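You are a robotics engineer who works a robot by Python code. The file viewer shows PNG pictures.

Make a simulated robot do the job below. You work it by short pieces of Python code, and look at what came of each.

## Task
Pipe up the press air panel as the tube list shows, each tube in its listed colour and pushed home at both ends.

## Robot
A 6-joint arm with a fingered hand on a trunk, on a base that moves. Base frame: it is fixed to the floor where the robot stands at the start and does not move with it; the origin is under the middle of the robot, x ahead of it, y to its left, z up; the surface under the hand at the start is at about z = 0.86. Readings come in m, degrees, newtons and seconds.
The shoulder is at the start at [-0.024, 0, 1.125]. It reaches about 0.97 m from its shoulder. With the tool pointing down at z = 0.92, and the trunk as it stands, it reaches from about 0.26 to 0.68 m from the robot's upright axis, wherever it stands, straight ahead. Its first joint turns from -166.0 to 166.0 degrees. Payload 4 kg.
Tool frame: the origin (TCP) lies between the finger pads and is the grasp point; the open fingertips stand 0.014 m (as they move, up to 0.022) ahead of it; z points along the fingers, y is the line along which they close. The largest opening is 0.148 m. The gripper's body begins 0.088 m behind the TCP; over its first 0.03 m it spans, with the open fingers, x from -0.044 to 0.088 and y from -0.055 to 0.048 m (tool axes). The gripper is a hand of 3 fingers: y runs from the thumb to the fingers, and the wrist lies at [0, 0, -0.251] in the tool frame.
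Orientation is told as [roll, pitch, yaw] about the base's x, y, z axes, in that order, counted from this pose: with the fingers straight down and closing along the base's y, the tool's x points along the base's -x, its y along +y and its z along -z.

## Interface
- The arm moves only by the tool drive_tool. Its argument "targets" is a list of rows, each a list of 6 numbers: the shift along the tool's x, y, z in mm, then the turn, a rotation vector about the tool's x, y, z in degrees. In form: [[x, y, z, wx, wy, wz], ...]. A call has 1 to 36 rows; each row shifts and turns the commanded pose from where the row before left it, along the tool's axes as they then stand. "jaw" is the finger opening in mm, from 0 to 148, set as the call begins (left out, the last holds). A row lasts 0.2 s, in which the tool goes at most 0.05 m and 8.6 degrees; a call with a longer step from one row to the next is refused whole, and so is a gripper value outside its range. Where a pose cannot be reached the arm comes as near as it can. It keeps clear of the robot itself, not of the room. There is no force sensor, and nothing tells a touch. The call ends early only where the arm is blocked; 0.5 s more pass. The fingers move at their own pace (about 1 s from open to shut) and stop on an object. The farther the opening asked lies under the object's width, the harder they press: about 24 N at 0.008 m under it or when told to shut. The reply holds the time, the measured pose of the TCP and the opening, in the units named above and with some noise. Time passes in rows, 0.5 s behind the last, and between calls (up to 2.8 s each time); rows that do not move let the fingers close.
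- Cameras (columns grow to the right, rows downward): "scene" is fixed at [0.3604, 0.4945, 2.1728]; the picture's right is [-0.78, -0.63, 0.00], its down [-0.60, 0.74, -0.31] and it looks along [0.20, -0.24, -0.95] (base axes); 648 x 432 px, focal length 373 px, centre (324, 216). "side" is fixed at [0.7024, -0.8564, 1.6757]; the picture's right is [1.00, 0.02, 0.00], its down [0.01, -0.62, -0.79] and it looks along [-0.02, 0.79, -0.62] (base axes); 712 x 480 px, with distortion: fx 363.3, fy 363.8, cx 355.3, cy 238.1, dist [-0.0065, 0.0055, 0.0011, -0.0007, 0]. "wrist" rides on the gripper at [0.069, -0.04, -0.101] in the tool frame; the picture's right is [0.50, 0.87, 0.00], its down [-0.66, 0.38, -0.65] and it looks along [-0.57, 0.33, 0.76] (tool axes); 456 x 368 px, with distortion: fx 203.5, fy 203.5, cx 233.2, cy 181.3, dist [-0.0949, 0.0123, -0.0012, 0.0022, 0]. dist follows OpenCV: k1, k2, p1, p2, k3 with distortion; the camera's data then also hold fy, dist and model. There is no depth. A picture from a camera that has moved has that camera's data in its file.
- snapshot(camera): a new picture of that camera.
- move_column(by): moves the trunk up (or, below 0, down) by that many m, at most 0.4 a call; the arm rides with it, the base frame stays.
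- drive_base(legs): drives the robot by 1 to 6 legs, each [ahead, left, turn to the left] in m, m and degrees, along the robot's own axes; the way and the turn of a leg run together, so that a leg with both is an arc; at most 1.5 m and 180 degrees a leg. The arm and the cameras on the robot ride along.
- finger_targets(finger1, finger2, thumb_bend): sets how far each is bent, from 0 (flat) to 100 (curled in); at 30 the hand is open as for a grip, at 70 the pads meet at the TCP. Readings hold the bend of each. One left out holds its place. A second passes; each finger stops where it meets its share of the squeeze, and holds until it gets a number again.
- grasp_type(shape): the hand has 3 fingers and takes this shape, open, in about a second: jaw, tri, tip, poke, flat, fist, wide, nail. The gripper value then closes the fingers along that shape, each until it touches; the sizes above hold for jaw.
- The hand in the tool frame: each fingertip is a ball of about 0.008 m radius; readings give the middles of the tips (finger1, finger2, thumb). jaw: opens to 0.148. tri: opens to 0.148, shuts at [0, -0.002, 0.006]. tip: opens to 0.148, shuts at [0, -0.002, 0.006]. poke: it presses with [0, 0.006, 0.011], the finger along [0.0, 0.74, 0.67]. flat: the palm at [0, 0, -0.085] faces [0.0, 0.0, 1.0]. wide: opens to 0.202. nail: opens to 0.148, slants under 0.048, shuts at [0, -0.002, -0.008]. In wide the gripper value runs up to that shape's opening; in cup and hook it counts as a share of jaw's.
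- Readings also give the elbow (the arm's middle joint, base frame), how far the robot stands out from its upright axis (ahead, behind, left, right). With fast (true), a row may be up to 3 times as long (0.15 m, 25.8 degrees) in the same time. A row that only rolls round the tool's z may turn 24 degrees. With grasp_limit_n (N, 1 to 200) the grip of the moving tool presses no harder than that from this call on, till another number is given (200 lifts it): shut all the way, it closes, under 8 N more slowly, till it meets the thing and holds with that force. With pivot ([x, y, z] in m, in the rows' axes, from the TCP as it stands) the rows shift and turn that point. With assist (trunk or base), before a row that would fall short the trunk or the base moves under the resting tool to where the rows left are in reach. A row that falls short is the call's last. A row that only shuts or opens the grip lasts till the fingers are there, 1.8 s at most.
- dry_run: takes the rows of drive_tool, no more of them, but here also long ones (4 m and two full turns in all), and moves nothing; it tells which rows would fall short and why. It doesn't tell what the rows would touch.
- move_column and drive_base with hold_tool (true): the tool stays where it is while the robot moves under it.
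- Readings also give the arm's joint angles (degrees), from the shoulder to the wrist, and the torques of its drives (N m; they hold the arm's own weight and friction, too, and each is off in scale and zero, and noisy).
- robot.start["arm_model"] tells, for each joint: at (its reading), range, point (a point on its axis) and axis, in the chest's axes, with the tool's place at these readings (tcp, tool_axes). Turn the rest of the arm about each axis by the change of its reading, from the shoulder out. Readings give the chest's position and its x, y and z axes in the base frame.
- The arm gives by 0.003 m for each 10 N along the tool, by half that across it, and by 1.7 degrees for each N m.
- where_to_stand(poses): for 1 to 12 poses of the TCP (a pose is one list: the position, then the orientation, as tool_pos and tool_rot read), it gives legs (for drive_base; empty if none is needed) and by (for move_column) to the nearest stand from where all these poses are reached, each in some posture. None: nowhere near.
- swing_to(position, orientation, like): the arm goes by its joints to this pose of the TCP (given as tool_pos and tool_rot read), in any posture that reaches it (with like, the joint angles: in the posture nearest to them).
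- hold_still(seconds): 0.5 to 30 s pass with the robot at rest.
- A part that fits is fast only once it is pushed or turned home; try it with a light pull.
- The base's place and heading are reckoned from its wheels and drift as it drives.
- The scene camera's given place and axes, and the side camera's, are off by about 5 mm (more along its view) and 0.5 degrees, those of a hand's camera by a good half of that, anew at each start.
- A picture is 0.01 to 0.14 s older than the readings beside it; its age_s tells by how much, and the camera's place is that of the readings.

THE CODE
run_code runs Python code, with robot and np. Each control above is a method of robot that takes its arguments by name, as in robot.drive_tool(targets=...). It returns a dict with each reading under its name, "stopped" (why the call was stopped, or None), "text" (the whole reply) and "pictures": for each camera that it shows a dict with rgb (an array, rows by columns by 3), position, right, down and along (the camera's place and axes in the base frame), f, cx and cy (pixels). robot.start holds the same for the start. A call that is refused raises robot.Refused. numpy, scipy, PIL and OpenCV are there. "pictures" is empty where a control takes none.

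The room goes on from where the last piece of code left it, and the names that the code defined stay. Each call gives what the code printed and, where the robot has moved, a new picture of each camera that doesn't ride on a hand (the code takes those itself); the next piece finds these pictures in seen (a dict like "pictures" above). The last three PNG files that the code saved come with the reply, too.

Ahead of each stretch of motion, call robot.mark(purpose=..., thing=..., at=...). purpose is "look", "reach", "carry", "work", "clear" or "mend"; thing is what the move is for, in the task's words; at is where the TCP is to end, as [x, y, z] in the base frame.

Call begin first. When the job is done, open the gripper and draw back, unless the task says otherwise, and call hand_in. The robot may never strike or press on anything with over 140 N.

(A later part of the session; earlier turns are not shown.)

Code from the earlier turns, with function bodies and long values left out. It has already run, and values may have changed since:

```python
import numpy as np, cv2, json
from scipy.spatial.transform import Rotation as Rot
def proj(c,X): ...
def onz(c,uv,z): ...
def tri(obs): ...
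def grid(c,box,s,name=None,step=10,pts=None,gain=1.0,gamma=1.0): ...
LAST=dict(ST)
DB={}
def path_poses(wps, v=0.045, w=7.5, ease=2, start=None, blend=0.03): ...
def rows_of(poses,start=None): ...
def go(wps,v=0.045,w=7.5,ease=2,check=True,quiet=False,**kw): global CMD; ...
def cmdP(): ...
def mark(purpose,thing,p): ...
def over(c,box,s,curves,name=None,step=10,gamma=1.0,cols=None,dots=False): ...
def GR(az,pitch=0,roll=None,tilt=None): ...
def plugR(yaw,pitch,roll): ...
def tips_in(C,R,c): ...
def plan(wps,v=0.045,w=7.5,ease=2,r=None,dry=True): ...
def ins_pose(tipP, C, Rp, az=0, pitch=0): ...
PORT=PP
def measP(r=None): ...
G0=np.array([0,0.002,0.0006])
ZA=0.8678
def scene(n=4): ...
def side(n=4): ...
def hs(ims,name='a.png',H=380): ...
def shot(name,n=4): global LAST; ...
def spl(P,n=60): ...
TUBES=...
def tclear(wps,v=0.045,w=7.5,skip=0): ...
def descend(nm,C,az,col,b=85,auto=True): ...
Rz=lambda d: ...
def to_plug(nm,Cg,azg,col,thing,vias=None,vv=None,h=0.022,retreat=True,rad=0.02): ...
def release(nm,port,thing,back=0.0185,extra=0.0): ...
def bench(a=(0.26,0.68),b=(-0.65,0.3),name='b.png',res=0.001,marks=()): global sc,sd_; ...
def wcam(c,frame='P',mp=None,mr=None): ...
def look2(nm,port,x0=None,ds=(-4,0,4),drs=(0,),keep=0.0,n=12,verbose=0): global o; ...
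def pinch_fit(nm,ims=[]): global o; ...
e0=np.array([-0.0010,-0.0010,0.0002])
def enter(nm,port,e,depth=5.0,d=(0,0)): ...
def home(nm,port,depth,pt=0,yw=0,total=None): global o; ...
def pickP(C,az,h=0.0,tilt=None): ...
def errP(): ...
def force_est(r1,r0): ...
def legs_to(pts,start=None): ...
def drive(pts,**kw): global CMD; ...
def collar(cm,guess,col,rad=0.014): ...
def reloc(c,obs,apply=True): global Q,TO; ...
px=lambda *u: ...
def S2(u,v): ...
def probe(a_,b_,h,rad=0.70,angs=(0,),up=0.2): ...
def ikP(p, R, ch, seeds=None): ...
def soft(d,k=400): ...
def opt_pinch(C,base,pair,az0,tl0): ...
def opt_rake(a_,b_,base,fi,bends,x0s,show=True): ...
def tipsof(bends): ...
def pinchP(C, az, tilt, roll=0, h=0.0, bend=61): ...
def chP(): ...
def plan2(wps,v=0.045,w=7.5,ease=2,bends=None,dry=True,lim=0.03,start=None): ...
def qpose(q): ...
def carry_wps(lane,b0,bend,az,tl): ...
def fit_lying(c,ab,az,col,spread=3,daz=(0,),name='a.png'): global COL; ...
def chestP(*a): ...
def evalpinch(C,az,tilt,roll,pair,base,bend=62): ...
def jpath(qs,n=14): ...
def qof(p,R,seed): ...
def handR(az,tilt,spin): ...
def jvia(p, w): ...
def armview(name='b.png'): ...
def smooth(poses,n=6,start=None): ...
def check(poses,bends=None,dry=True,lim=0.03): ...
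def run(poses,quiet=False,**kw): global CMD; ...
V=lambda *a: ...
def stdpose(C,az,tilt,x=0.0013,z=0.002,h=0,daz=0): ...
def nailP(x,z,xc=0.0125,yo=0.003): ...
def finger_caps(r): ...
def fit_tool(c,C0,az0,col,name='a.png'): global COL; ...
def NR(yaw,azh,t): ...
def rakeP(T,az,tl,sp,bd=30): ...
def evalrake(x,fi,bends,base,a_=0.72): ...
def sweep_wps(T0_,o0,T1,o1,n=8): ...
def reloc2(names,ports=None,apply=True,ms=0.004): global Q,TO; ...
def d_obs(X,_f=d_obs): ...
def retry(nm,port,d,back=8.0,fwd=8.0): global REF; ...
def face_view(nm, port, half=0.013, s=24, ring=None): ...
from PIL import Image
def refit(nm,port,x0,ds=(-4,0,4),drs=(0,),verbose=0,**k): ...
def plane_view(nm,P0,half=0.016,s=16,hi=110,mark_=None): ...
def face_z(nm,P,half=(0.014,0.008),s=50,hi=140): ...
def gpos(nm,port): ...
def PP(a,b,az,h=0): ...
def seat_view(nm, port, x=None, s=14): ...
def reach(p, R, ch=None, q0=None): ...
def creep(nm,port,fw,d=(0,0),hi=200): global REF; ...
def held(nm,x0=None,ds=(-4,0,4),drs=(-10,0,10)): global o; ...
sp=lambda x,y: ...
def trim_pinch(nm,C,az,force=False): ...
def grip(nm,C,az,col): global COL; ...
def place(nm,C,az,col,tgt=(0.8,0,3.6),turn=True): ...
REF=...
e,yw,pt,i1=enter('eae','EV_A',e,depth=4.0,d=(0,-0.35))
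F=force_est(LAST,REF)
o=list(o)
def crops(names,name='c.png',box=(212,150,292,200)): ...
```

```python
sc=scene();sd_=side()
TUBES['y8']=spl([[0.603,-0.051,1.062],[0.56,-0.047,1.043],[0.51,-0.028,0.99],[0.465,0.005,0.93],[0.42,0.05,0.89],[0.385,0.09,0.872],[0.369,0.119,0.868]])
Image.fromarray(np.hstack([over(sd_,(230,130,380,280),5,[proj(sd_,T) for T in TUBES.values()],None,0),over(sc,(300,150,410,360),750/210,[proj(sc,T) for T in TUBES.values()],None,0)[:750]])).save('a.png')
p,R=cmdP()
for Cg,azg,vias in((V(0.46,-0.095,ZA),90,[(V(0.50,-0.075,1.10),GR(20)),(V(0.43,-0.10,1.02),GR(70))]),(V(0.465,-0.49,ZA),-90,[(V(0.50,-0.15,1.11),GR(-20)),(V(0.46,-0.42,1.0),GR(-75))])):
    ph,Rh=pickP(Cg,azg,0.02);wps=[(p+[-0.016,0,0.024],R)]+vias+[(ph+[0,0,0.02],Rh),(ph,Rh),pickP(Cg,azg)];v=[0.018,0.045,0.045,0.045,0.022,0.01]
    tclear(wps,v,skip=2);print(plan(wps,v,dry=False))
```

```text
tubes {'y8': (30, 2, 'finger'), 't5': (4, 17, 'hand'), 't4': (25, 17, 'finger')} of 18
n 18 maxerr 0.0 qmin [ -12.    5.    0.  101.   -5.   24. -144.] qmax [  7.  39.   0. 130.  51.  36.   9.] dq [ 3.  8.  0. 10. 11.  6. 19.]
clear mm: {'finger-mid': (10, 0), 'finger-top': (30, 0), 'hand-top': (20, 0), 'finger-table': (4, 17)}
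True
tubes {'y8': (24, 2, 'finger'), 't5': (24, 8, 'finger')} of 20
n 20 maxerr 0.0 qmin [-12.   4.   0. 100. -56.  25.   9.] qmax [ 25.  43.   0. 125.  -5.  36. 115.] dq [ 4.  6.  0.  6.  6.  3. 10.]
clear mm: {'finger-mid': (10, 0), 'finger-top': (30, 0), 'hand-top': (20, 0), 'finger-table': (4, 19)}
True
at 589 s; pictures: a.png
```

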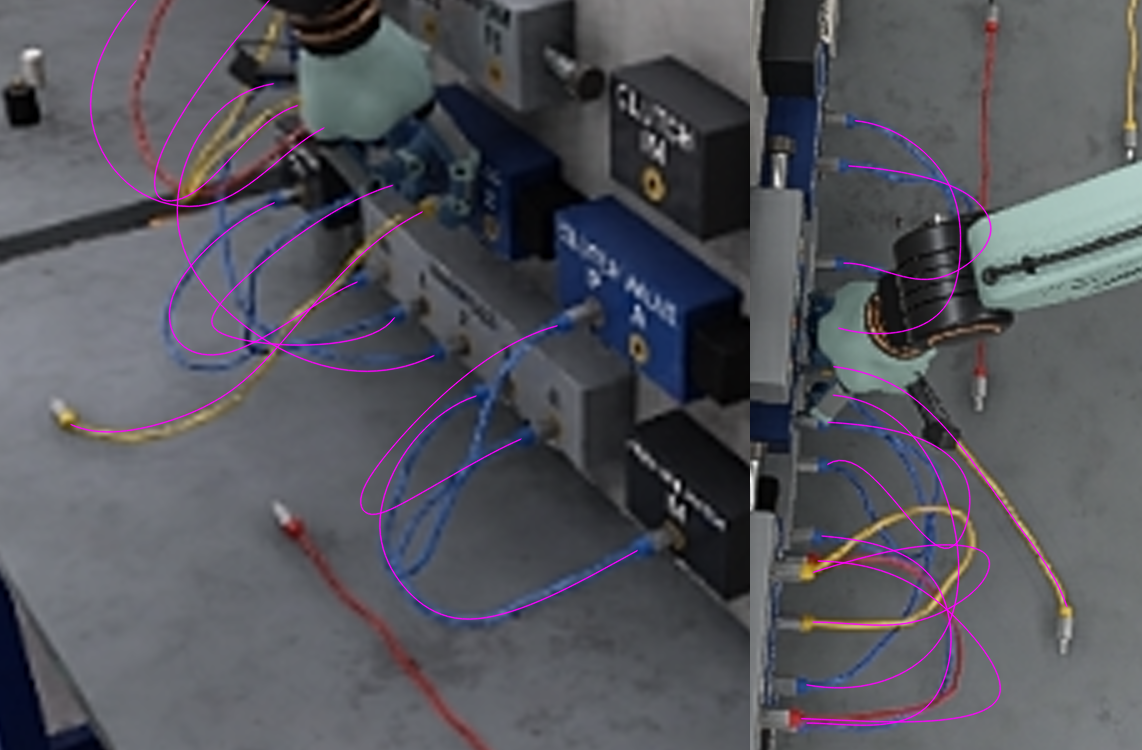

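```python
TUBES['t5']=spl([[0.604,-0.181,0.942],[0.56,-0.178,0.925],[0.515,-0.18,0.905],[0.48,-0.21,0.90],[0.482,-0.245,0.925],[0.515,-0.25,0.975],[0.545,-0.243,1.025],[0.575,-0.237,1.052],[0.604,-0.235,1.062]])
COL='red';AX=-0.0018
vias=[(V(0.50,-0.08,1.10),GR(22)),(V(0.44,-0.108,1.0),GR(72))]
res=to_plug('r9a',(0.46,-0.095),89,'red','red tube 9',vias=vias,vv=[0.04,0.04],h=0.02)
```

```text
tubes {'y8': (29, 2, 'finger')} of 16
n 16 maxerr 0.0 qmin [ -12.    5.    0.  100.   -5.   25. -141.] qmax [  7.  36.   0. 128.  49.  36.   9.] dq [ 3.  7.  0.  9. 11.  5. 20.]
clear mm: {'finger-mid': (10, 0), 'finger-top': (30, 0), 'hand-top': (20, 0), 'finger-table': (24, 15)}
t 593.0 stop None P [ 0.4597 -0.1067  0.8918] err [-0.1  0.8  0.2] q [6.9, 36.1, 0.0, 118.3, 49.0, 34.7, -140.7]
r9a lie [459.8 -95.5 867.7  90.3   1.8  -1. ] cost 0.41 tips [[3.6, 20.8, 24.2], [1.4, -21.3, 23.8]] err [-0.1  0.6 -0.1]
at 593 s; pictures: scene, side, a.png
```

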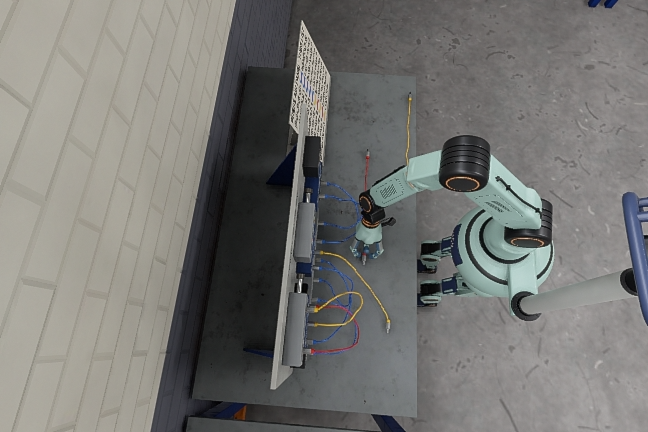

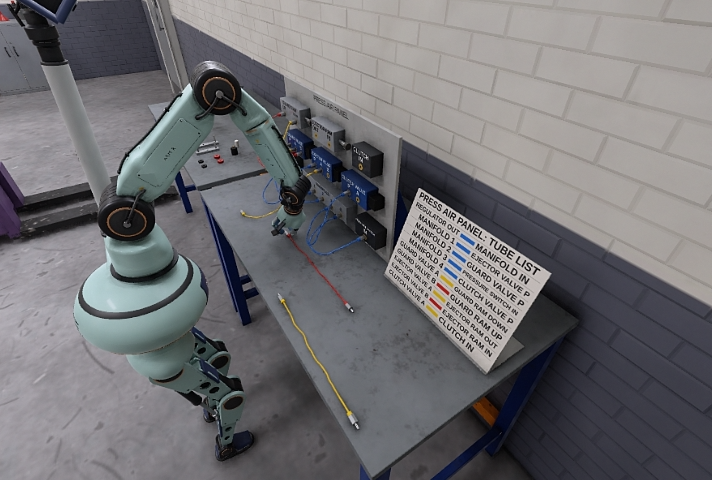

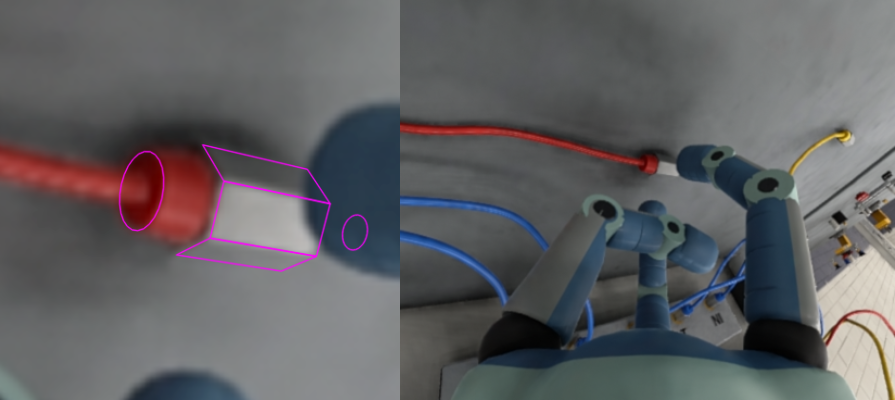

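```python
TG=V(1.4,0,3.6)
def trim_pinch(nm,C,az,force=False):
    pm,Rm=measP();pt,Rt=pickP(C,az);p,R=cmdP()
    tp=tips_in(C,plugR(az,0,0),{'r':LAST})[:2].mean(0);ang=np.degrees(Rot.from_matrix(Rt@R.T).magnitude())
    Rt=R if ang<3 else Rt;g=p+R@np.mean(LAST['fingertips'][:2],0);d=plugR(az,0,0)@(TG-tp)*1e-3*[.8,.8,.8]
    print('trim mm',np.round(d*1e3,1),'deg %.1f'%ang)
    if not(abs(tp[0]-TG[0])<1.1 and abs(tp[1])<1.6 and 2.9<tp[2]<4.5) or ang>4 or force:
        go([(g+d+Rt@R.T@(p-g),Rt)],v=0.006,w=5,ease=1,quiet=True);return True
def grip(nm,C,az,col):
    global COL,RES
    COL=col;C,az,ims=descend(nm,C,az,col);RES=C,az
    tp=tips_in(C,plugR(az,0,0),{'r':LAST})[:2].mean(0)
    if not(abs(tp[0]-TG[0])<1.25 and abs(tp[1])<2.0 and 2.8<tp[2]<4.8):print('not placed',tp);hs(ims,H=300);return False
    return pinch_fit(nm,ims)
print(grip('r9b',*res,'red'))
```

```text
r9b lie [459.7 -94.9 867.8  89.4  -0.1   0.2] cost 0.52 tips [[0.7, 21.8, 5.1], [0.1, -20.4, 4.7]] err [-0.7  0.3  0.9]
trim mm [ 0.6  0.8 -1. ] deg 0.9
r9b2 lie [459.9 -95.1 867.8  89.4  -0.   -0.2] cost 0.49 tips [[1.7, 21.1, 3.4], [1.2, -21.1, 3.0]] err [-0.4  0.4  0.2]
pinch [[9.6, 3.0, -0.1], [-10.7, 2.2, -0.3]] [71.0, 71.0, 100.0] dz 0.5
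  0.472 [ 6.4 -0.  -3.6  1.5  5.4  5.2]
  0.492 [ 6.6 -0.6 -4.1 -0.8  3.1  4.9]
  0.533 [ 6.7 -0.  -4.2  1.4  2.9 13.8]
pinch at [-5.8 -0.4  5.2] [ 6.4 -0.  -3.6  1.5  5.4  5.2]
True
at 596 s; pictures: scene, side, a.png
```

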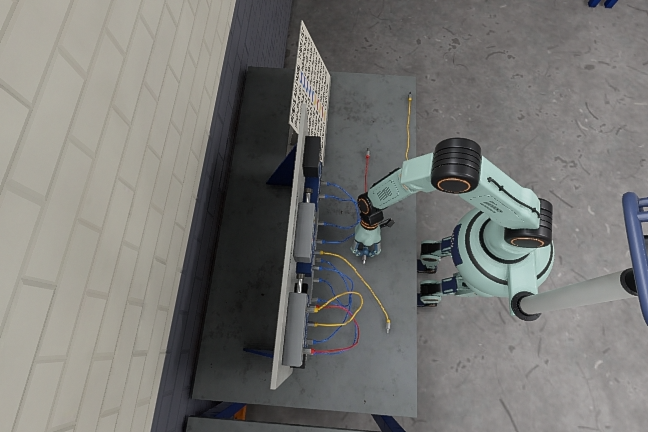

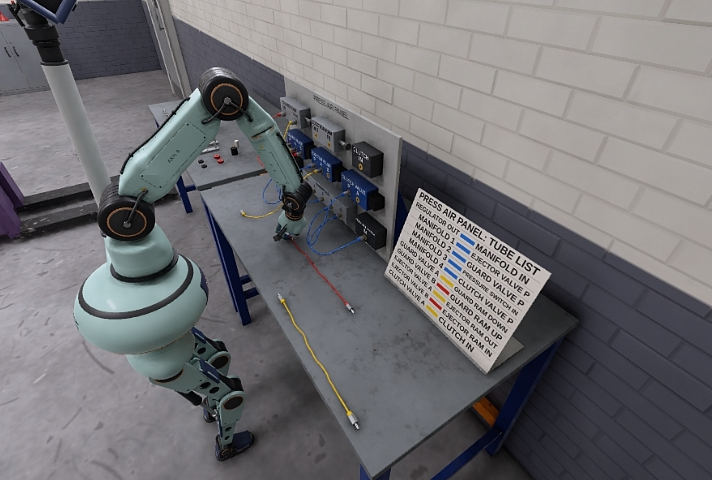

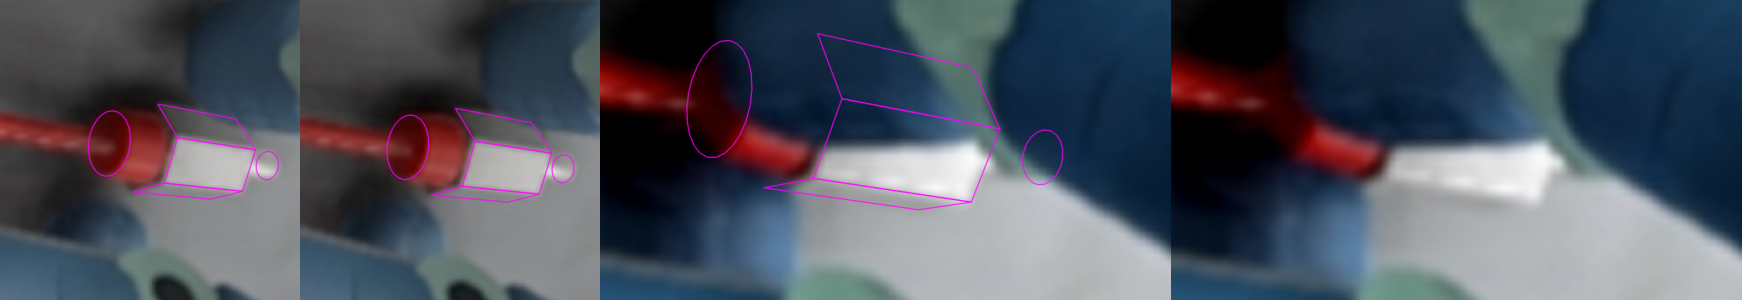

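```python
p,R=cmdP()
for end in [(V(0.397,0.072,1.281),GR(22)),(V(0.405,0.068,1.28),GR(10))]:
    wps=[(p+[-0.004,0,0.018],R),(V(0.41,-0.09,0.98),GR(84)),(V(0.39,-0.03,1.13),GR(60)),(end[0]-[0.003,0.03,0.025],Rz(8)@end[1]),end];v=[0.014,0.035,0.045,0.04,0.014]
    poses=smooth(path_poses(wps,v,7.5,1),4);print(len(poses));qs,es=check(poses);tclear(wps,v)
    ok=es.max()<1e-3 and 'every row' in robot.dry_run(targets=rows_of(poses))['text']
    if ok:break
if ok:
    mark('carry','red tube 9 to EJECTOR VALVE B',PORT['EV_B']+[-0.047,0,0.003]);run(poses);held('r9c',x0=o[1]+[0.8,0,0.3,-2,7,0],drs=(0,));cw=wcam(DB['r9c']);sd_=side(2)
    Image.fromarray(np.hstack([grid(sd_,(200,100,300,240),5,None,0),cv2.resize(DB['r9c']['rgb'],None,fx=2,fy=2,interpolation=cv2.INTER_CUBIC)[:700]])).save('b.png')
```

```text
19
n 19 maxerr 0.0 qmin [ -39.  -15.    0.  110.  -11.   34. -144.] qmax [  7.  39.   0. 133.  50.  54.  20.] dq [ 6.  7.  0.  4.  9.  3. 19.]
{'fing-table': (0, 0)} q end [-39. -12.   0. 110. -11.  54.  20.]
every row is in reach
tubes {'t4': (27, 0, 'finger')} of 17
t 599.7 stop None P [0.3969 0.0735 1.2801] err [-0.1  1.5 -0.9] q [-38.5, -12.0, 0.0, 110.5, -10.9, 54.1, 19.7]
  0.719 [ 6.8  0.2 -3.6 -0.6 10.   1.5]
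  0.729 [ 6.5  0.3 -3.4 -0.5 10.   1.9]
  0.732 [ 7.2 -0.1 -3.8 -0.3 10.3  1.6]
pinch at [-5.8 -0.3  5.4] [ 6.8  0.1 -3.6 -0.5 10.1  1.7] [[9.6, 3.0, -0.1], [-9.9, 2.0, 0.2]]
at 607 s; pictures: scene, side, a.png, b.png
```

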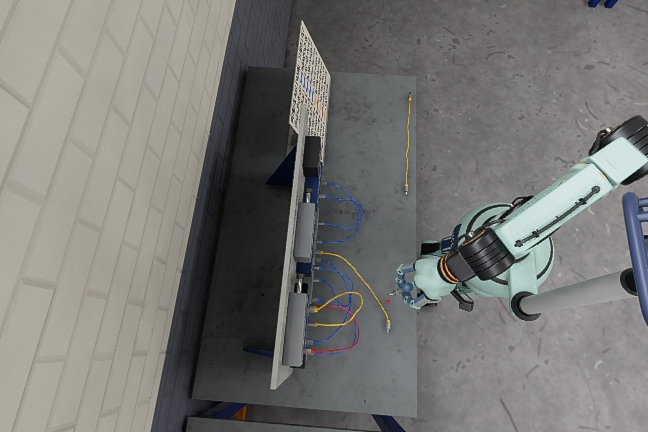

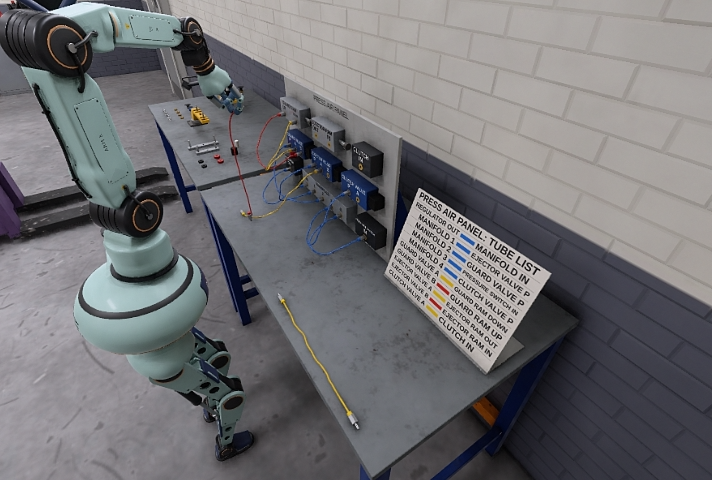

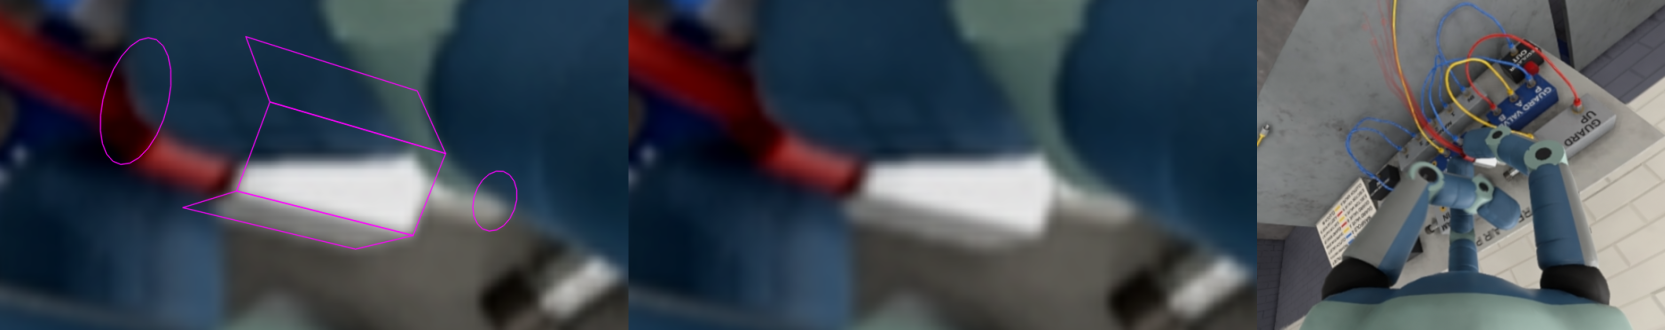

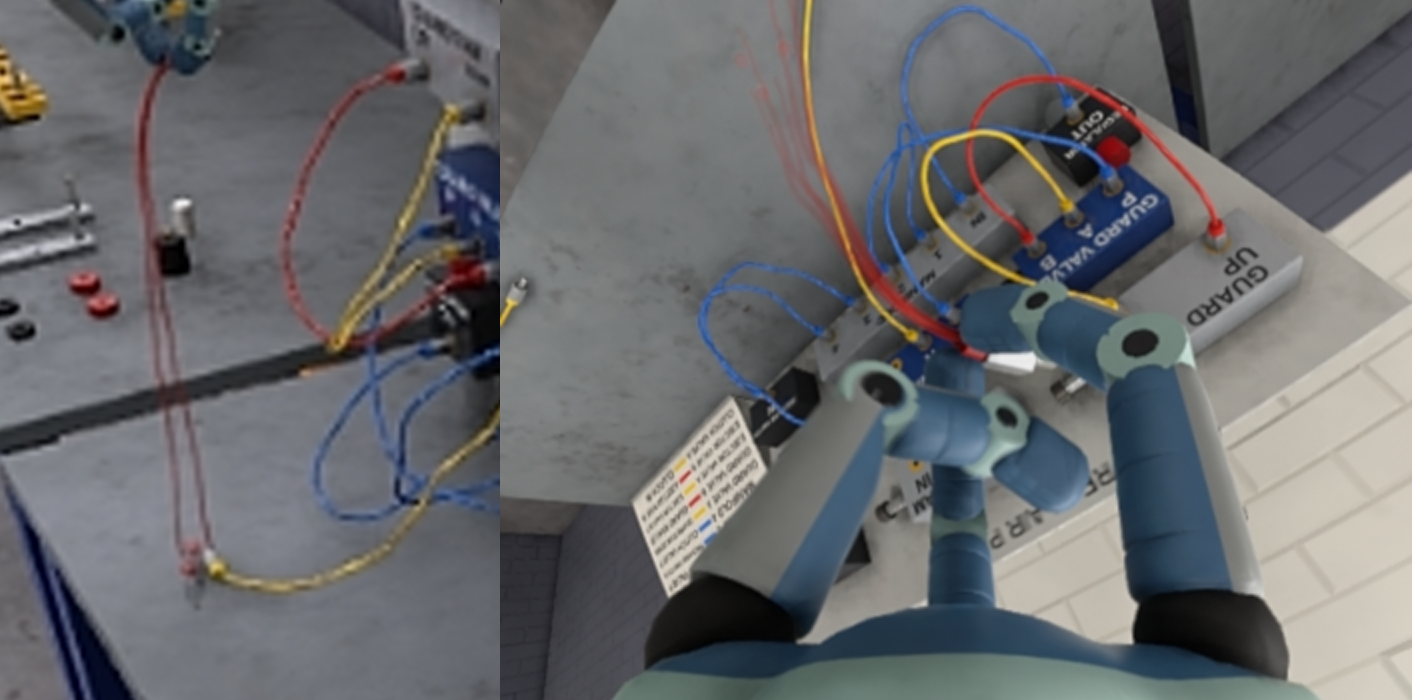

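```python
p,R=cmdP();go([(p+[0.002,-0.012,-0.014],R)],v=0.004,ease=1,quiet=True)
c=shot('r9d',1);cw=wcam(c);sd_=side(1);sc=scene(1)
Image.fromarray(np.hstack([grid(sd_,(200,100,300,240),5,None,0),cv2.resize(c['rgb'],None,fx=2,fy=2,interpolation=cv2.INTER_CUBIC)[:700]])).save('b.png')
```

```text
at 613 s; pictures: scene, side, b.png
```

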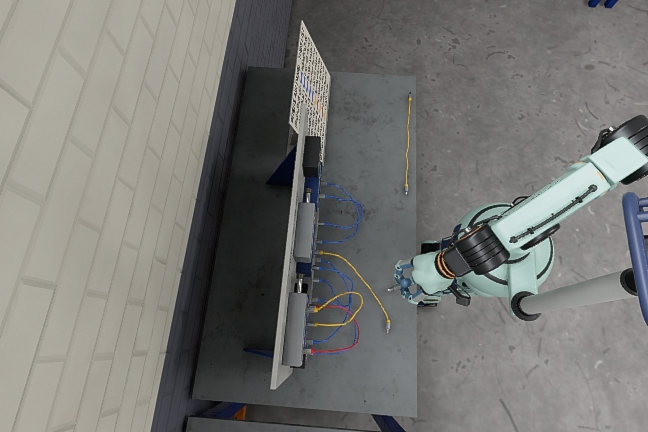

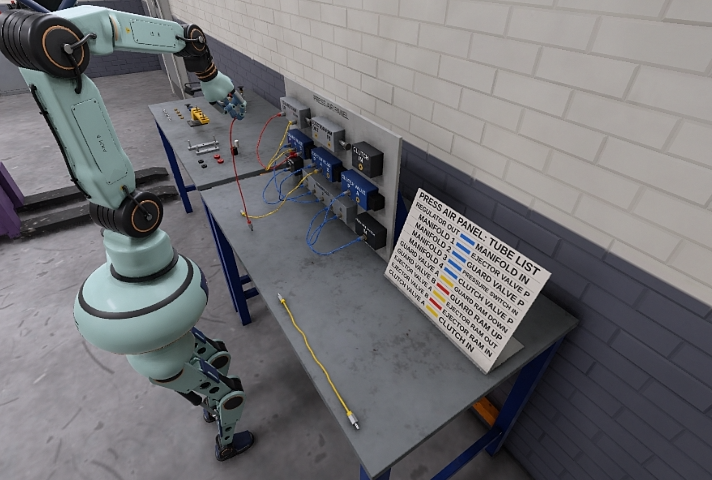

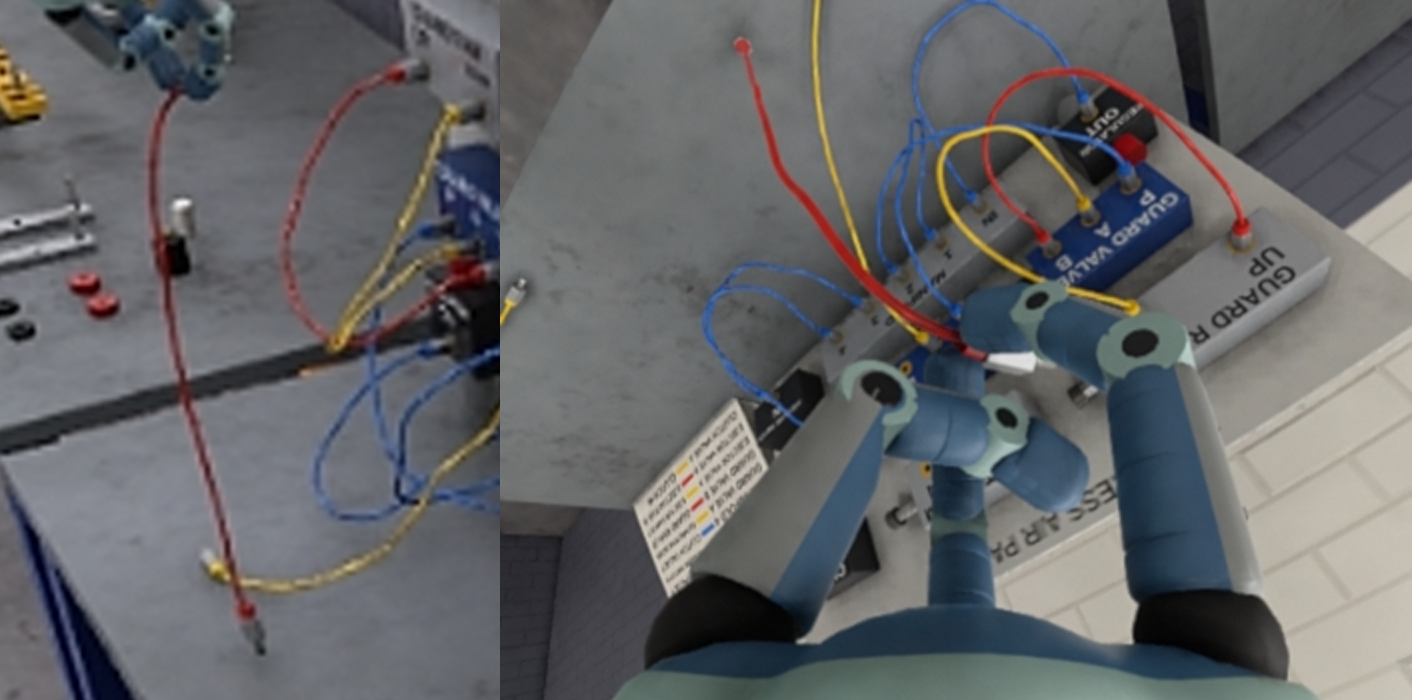

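```python
print(tri([(cw,(121.5,23)),(sd_,(249,222))]),onz(sd_,(252.2,230.4),0.861))
held('r9e',x0=o[1]+[0.3,0,0.3,0,2,0],drs=(0,))
```

```text
(array([0.3598, 0.0186, 0.895 ]), [array([-0.1, -0.1]), array([ 0., -0.])]) [0.3626 0.0097 0.861 ]
  0.835 [ 7.4 -0.5 -4.  -0.3  9.7  0.8]
  0.843 [ 6.4  0.3 -3.2 -0.2  9.6  1. ]
  0.855 [ 6.2  0.4 -3.1 -0.3  9.4  1.2]
pinch at [-5.7 -0.2  5.2] [ 6.7  0.1 -3.4 -0.3  9.6  1. ] [[9.6, 3.0, -0.1], [-9.9, 2.0, 0.2]]
at 613 s; pictures: a.png
```

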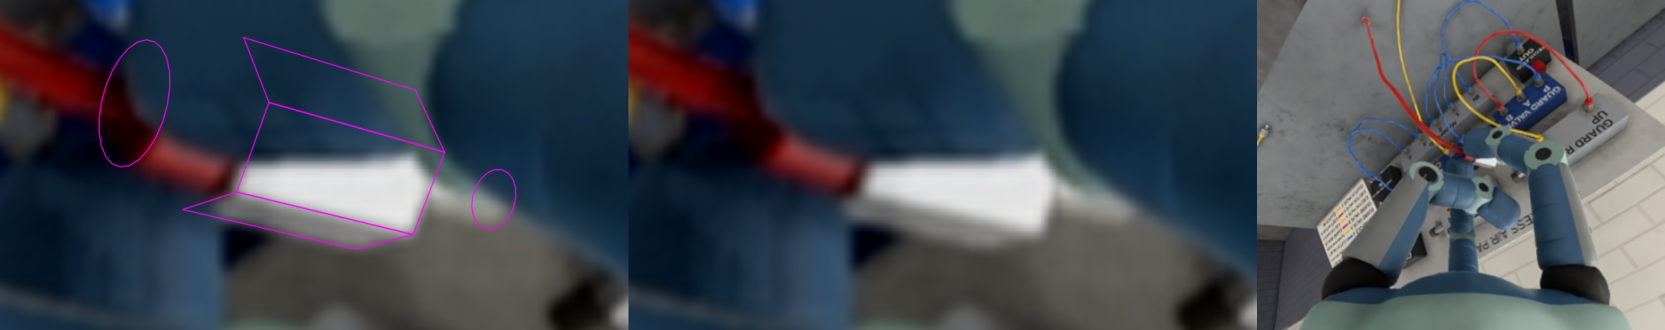

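```python
x=np.array(o[1]);x[3]=-1.5;x[4]=11;B=GR(0).T;Cn,Rn=G0+B@x[:3]*1e-3,B@plugR(*x[3:6])
pi_,Ri=ins_pose(PORT['EV_B']-[0.011,0,0],Cn,Rn,pitch=3)
wps=[(V(0.398,0.025,1.273),GR(20)),(V(0.398,-0.03,1.269),GR(18)),(V(0.398,-0.10,1.238),GR(14)),(V(0.425,-0.165,1.175),GR(9,-3)),(V(0.495,-0.15,1.112),GR(4,-6)),(pi_-e0-[0.026,0.012,-0.004],Ri),(pi_-e0,Ri)];v=[0.02,0.024,0.032,0.038,0.038,0.03,0.012]
tclear(wps,v)
if plan(wps,v):
    go(wps,v);e,yw,pt,i2=look2('eba','EV_B',x0=x,ds=(-4,0,4),drs=(-10,0,10),verbose=4);REF=LAST;hs([i2],H=380)
```

```text
tubes {'y8': (26, 18, 'finger')} of 19
n 19 maxerr 0.0 qmin [-36. -21.   0. 105. -10.  32. -17.] qmax [  3.  20.   0. 127.   8.  53.  17.] dq [6. 6. 0. 4. 3. 3. 5.]
clear mm: {'finger-mid': (29, 18)}
t 617.2 stop None P [ 0.5818 -0.0981  1.0639] err [ 1.1 -0.  -0.9] q [-7.3, 19.8, 0.0, 104.9, -2.7, 33.9, 6.9]
  0.408 [ 7.4  0.  -3.7 -1.  11.4  2.4]
  0.410 [ 7.5  0.  -3.7 -0.8 11.7  2.3]
  0.411 [ 7.5  0.  -3.7 -0.9 11.   3.2]
  0.412 [ 7.3  0.  -3.7 -1.2 11.   2.5]
eba 0.41 [ 7.4  0.  -3.6 -1.  11.3  2.6] sp 1.1 pinch [-6.2 -0.3  5.7] ring [ 0.6 -0.4] 75/67 | tip-ring [-7.9  0.1 -0.2] u -0.1 v -0.2 yaw 0.6 pitch 3.4 | tips [[9.6, 3.0, -0.1], [-9.9, 2.0, 0.2]] err [ 0.2 -0.7 -0.4]
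at 617 s; pictures: scene, side, a.png
```

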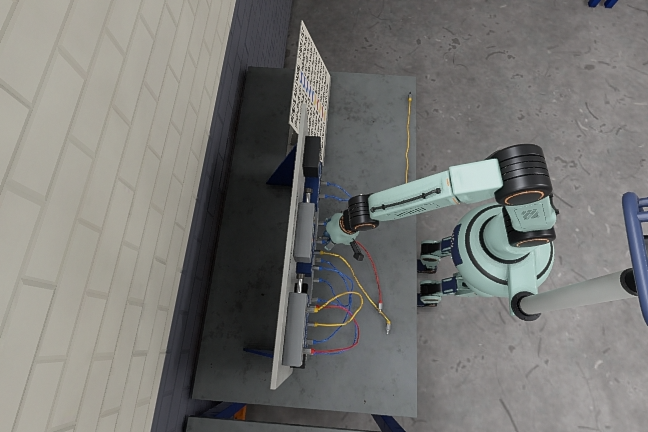

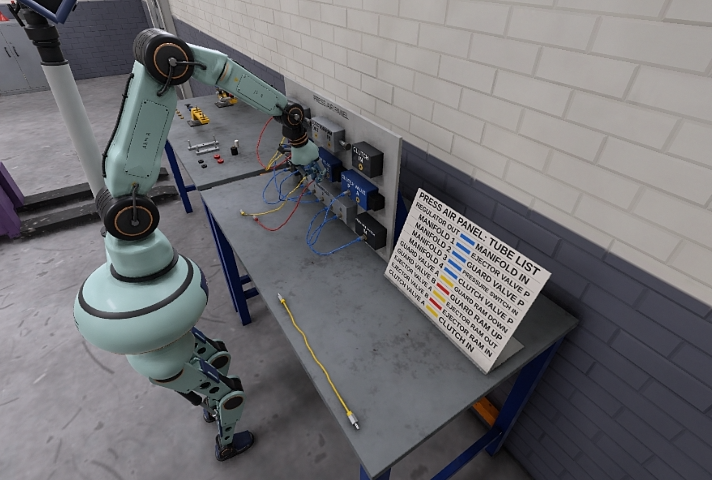

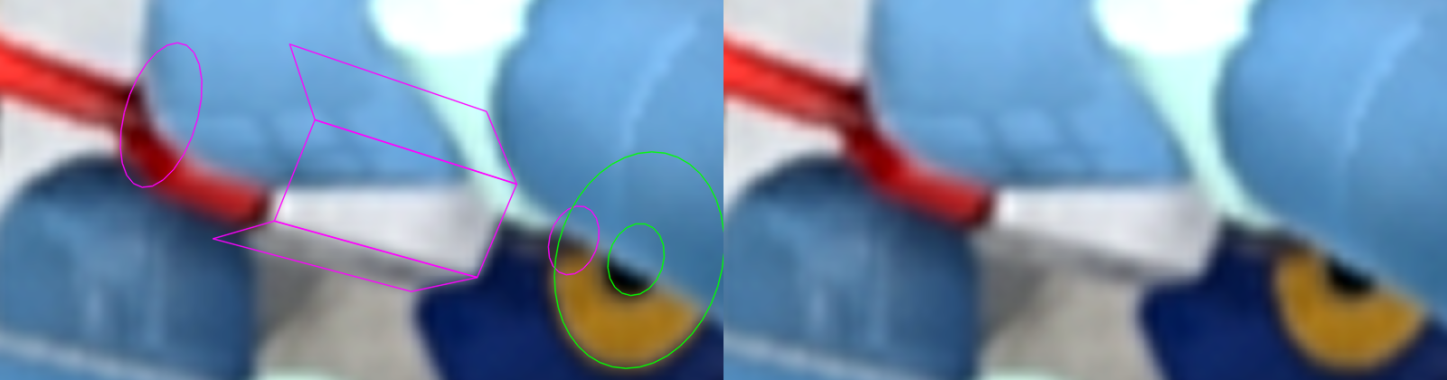

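```python
mark('work','red tube 9 into EJECTOR VALVE B',cmdP()[0]+[0.024,0,0])
e=creep('ebb','EV_B',7.0,(-0.35,-0.1))
```

```text
F [-0.7 -0.4  0.7]
ebb 0.44 [ 7.3  0.1 -3.5 -0.1 11.4  3.6] sp 1.1 pinch [-6.1 -0.3  5.6] ring [-0.9 -0.1] 93/47 | tip-ring [-1.7  0.6 -0.1] u 0.4 v -0.5 yaw 1.3 pitch 3.6 | tips [[9.6, 3.0, -0.1], [-9.9, 2.0, 0.2]] err [-0.6 -1.7 -0.1]
  G-ring [-42.1  -0.6   3. ] u 1.7 v 2.5 TCP [ 587.17 -100.15 1064.57]
at 618 s; pictures: scene, side, a.png
```

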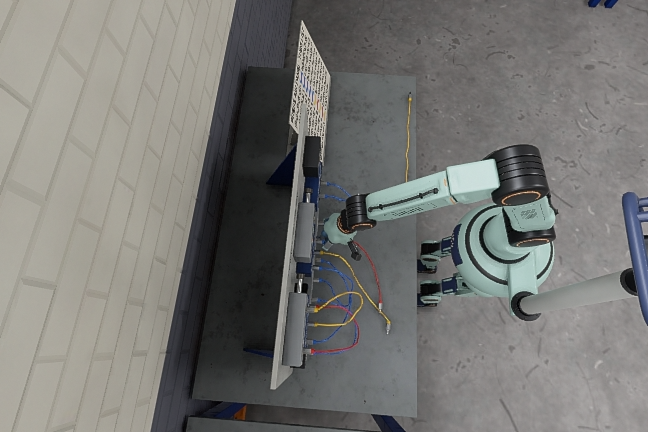

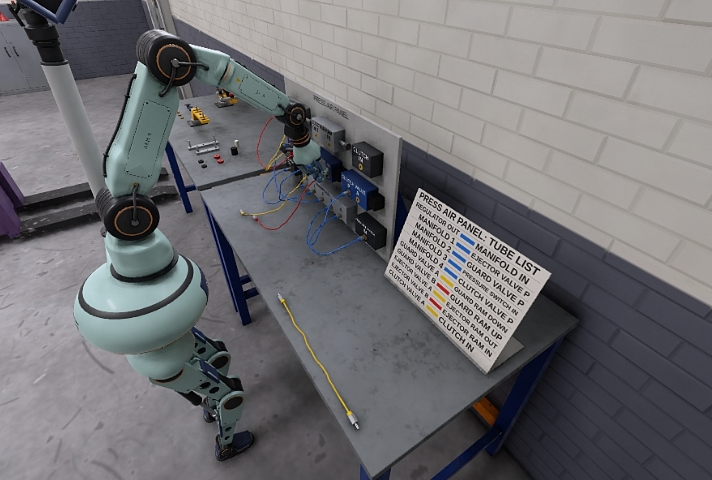

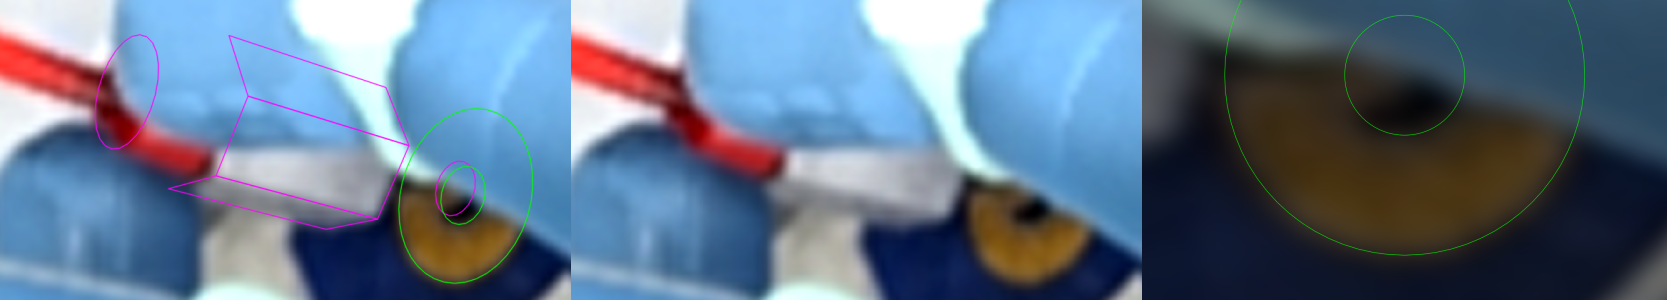

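```python
e=creep('ebc','EV_B',1.4,(-0.9,-0.15))
```

```text
F [-0.8 -0.3  0.8]
ebc 0.47 [ 7.4 -0.1 -3.6 -0.3 10.7  3.9] sp 0.5 pinch [-6.2 -0.1  5.6] ring [-0.6 -0.3] 87/44 | tip-ring [-0.3 -0.2 -0.4] u -0.5 v -0.1 yaw 1.3 pitch 3.1 | tips [[9.6, 3.0, -0.1], [-9.9, 2.0, 0.2]] err [-0.6 -1.3 -0.2]
  G-ring [-40.8  -1.3   3. ] u 1.2 v 3.0 TCP [ 588.5  -100.56 1064.4 ]
at 619 s; pictures: scene, side, a.png
```

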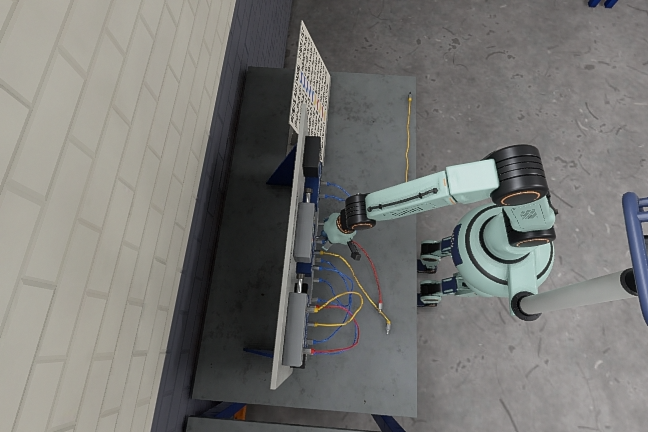

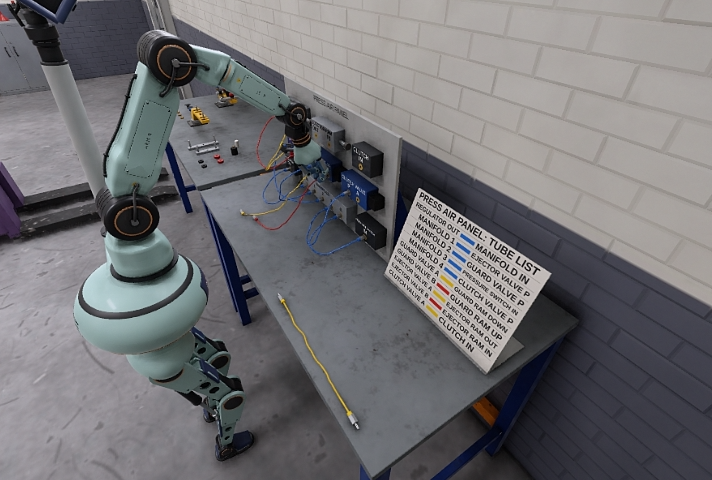

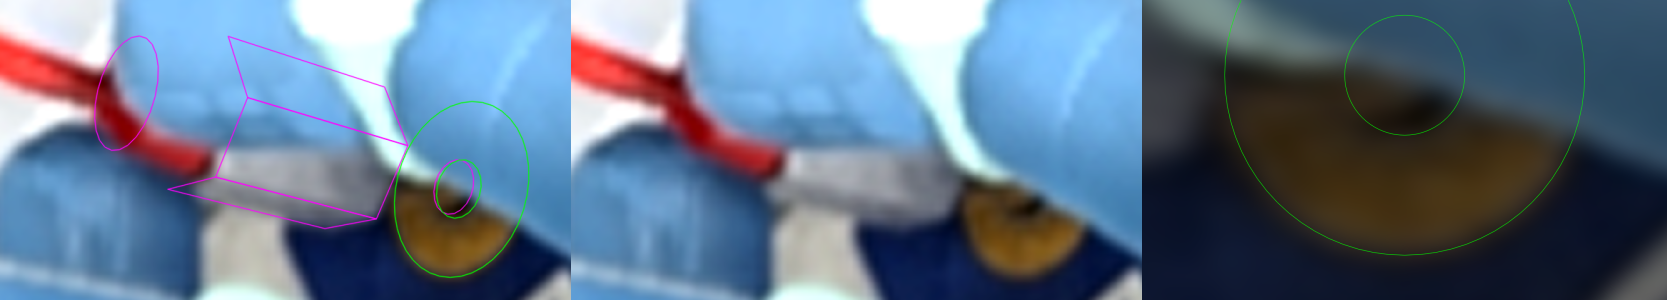

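```python
e,yw,pt,i1=enter('ebd','EV_B',e,depth=4.0);hs([i1],H=330);F=force_est(LAST,REF);gpos('ebd','EV_B')
if e[0]>2.6 and F[0]<5.5:
    d=home('ebe','EV_B',e[0],pt=2.5,yw=1,total=(27.3-e[0])*1e-3);print(d);F=force_est(LAST,REF)
    if d>12.8 and F[0]>12:
        print(release('ebf','EV_B','red tube 9 at EJECTOR VALVE B',back=0.019));bench(a=(0.26,0.68),b=(-0.45,0.3),res=0.0007)
```

```text
F [ 1.5 -0.3  1.2]
ebd 0.45 [ 6.6  0.1 -3.3 -2.1 12.2  4.5] sp 1.1 pinch [-6.8 -0.2  5.4] ring [0.2 0.3] 92/36 | tip-ring [ 3.  -1.2 -0.9] u -1.5 v 0.3 yaw -0.4 pitch 4.2 | tips [[10.1, 0.3, -1.0], [-9.9, 2.0, 0.2]] err [-1.8 -0.6 -1.1]
  G-ring [-38.1  -1.2   1.5] u 0.2 v 1.9 TCP [ 592.67  -99.88 1063.45]
F [13.9 -1.4  1. ] lean 3.0
ebe fit 0.62 [-2.4  0.4 -4.3 -1.5  6.3 26.6] pinch [-4.8 -0.9  4.6] ring [-0.3 -0.1] | tip-port [13.4 -0.3  0.4] yaw 0.1 pitch 1.1 tips [[9.8, -5.1, -2.0], [-10.5, -5.1, -3.0]] err [-6.6 -0.6  0.5]
13.443235774037054
F [-6.6 -1.   1.1]
ebf fit 0.40 [ 7.9  0.3 -2.8 -1.6  5.9  1.6] pinch [-6.7 -0.4  4.3] ring [-1.  -0.7] | tip-port [13.4 -0.7 -0.1] yaw -0.0 pitch 1.1 tips [[10.4, 3.0, 0.4], [-10.2, 3.0, 0.1]] err [ 2.  -1.1 -1. ]
EV_B seat: cost 0.28 gap 1.1 mm ring [-0.4 -0.9] roll,yaw,pitch [ 3.8 -0.5  0.1]
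True
at 623 s; pictures: scene, side, a.png, b.png
```

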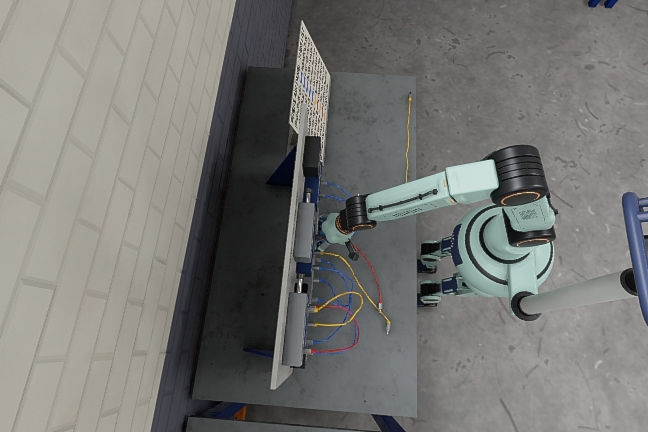

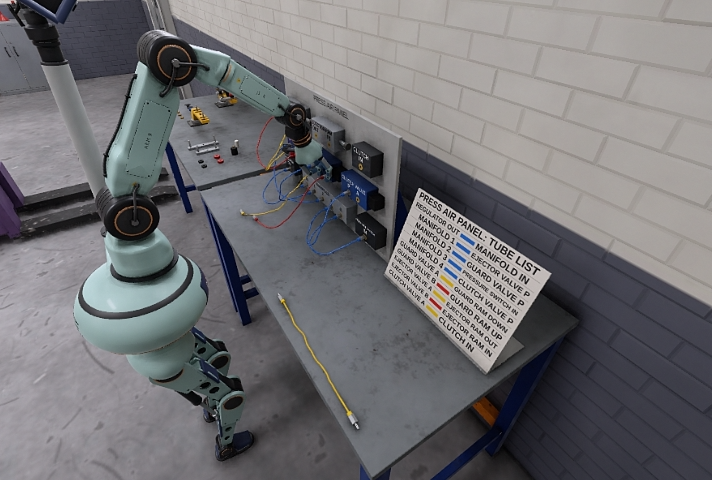

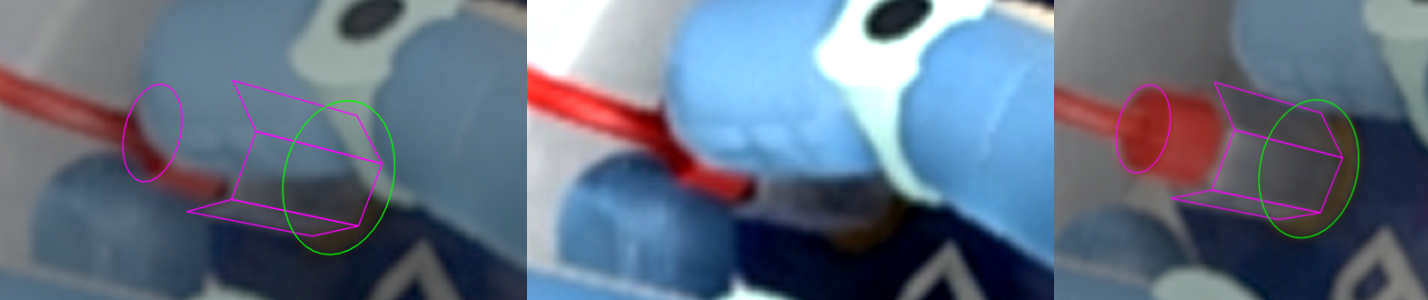

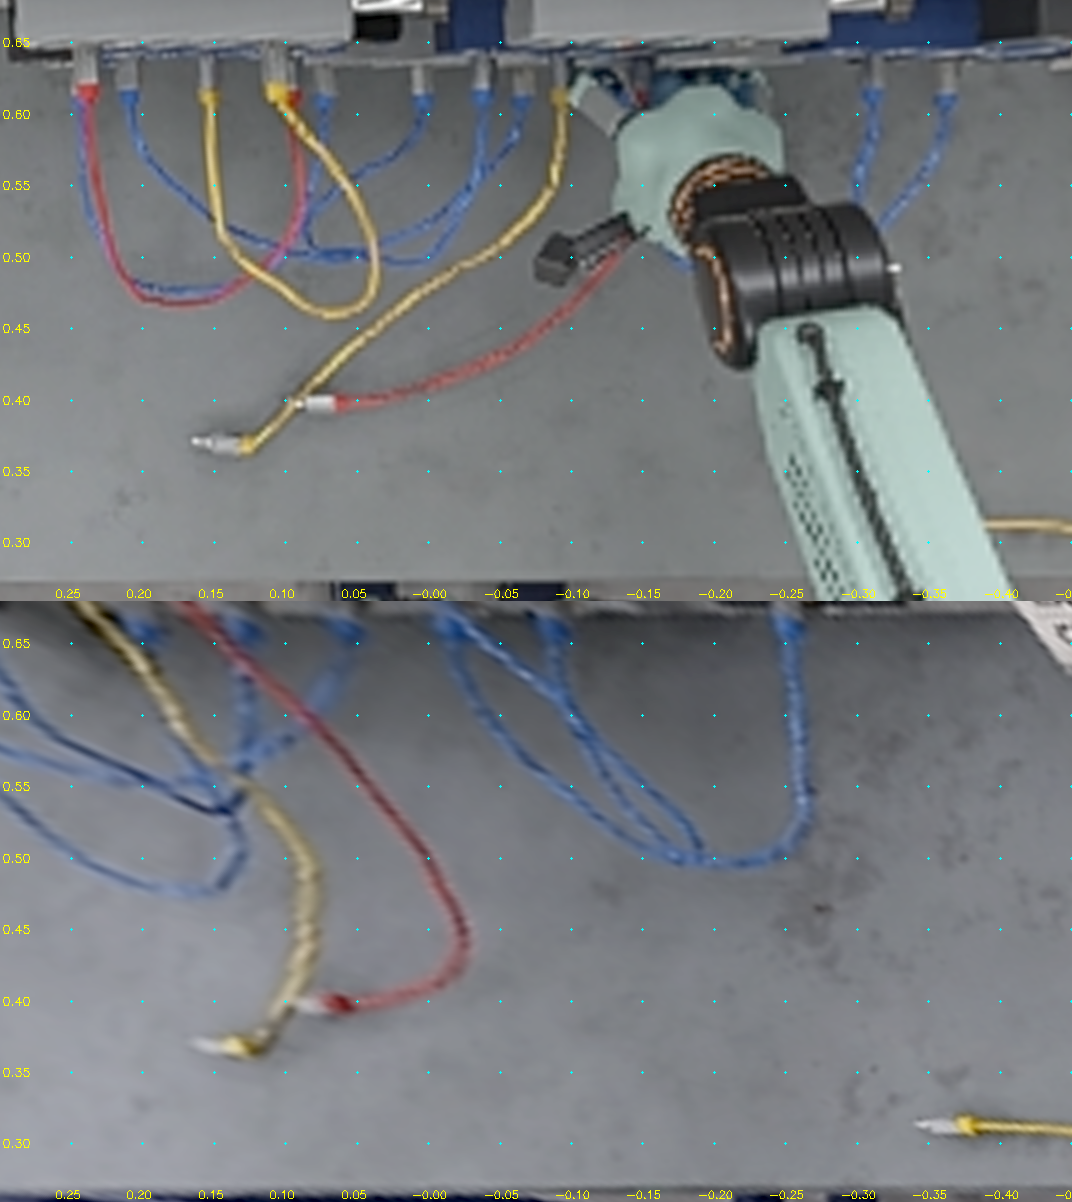

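```python
crops(['ebfs','gbgs','eags'],'c.png')
TUBES['r9']=spl([[0.603,-0.099,1.062],[0.56,-0.099,1.043],[0.51,-0.092,0.99],[0.46,-0.06,0.925],[0.42,-0.015,0.88],[0.40,0.03,0.868],[0.398,0.06,0.868]])
TUBES['y8']=spl([[0.603,-0.051,1.062],[0.56,-0.047,1.043],[0.51,-0.02,0.99],[0.47,0.015,0.93],[0.43,0.06,0.885],[0.395,0.097,0.868],[0.369,0.123,0.868]])
COL='yellow'
vias=[(V(0.49,-0.07,1.10),GR(18)),(V(0.385,0.06,1.01),GR(62))]
Cg=V(0.369,0.131,ZA);p,R=cmdP();ph,Rh=pickP(Cg,84,0.02)
wps=[(p+[-0.016,0,0.024],R)]+vias+[(ph+[0,0,0.02],Rh),(ph,Rh)];v=[0.018,0.04,0.045,0.045,0.022]
tclear(wps,v,skip=2)
if plan(wps,v):
    mark('reach','yellow tube 8, other plug',pickP(Cg,84)[0]);go(wps,v)
    c=shot('y8g',6);x,im=fit_lying(c,Cg[:2],84,'yellow',spread=2,daz=(-4,4));LIE=x;C=V(x[0]/1e3,x[1]/1e3,ZA);az=x[3]
    print(tips_in(C,plugR(az,0,0),c));hs([im,cv2.resize(c['rgb'],None,fx=1.5,fy=1.5,interpolation=cv2.INTER_CUBIC)],H=550)
```

```text
tubes {'y8': (22, 15, 'finger'), 'r9': (25, 2, 'finger')} of 16
n 16 maxerr 0.0 qmin [ -28.    3.    0.  104.   -4.   17. -146.] qmax [ -7.  32.   0. 136.  91.  33.   8.] dq [ 3.  6.  0.  8. 11.  4. 17.]
clear mm: {'finger-mid': (12, 0), 'hand-top': (23, 0), 'finger-table': (23, 15)}
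t 627.1 stop None P [0.3679 0.119  0.8922] err [0.2 0.4 0.6] q [-28.1, 32.2, 0.0, 130.6, 92.9, 18.5, -147.7]
[369.  130.5 867.9  87.6   1.3  -3.5] 0.85
[368.9 130.6 867.9  88.4   2.3  -3.1] 0.85
[369.3 131.  867.5  88.6   2.2  -3.3] 0.85
[[  3.6  21.   22.9]
 [  0.5 -21.5  23.6]
 [ -1.3   0.8  69.9]]
at 627 s; pictures: scene, side, c.png, a.png
```

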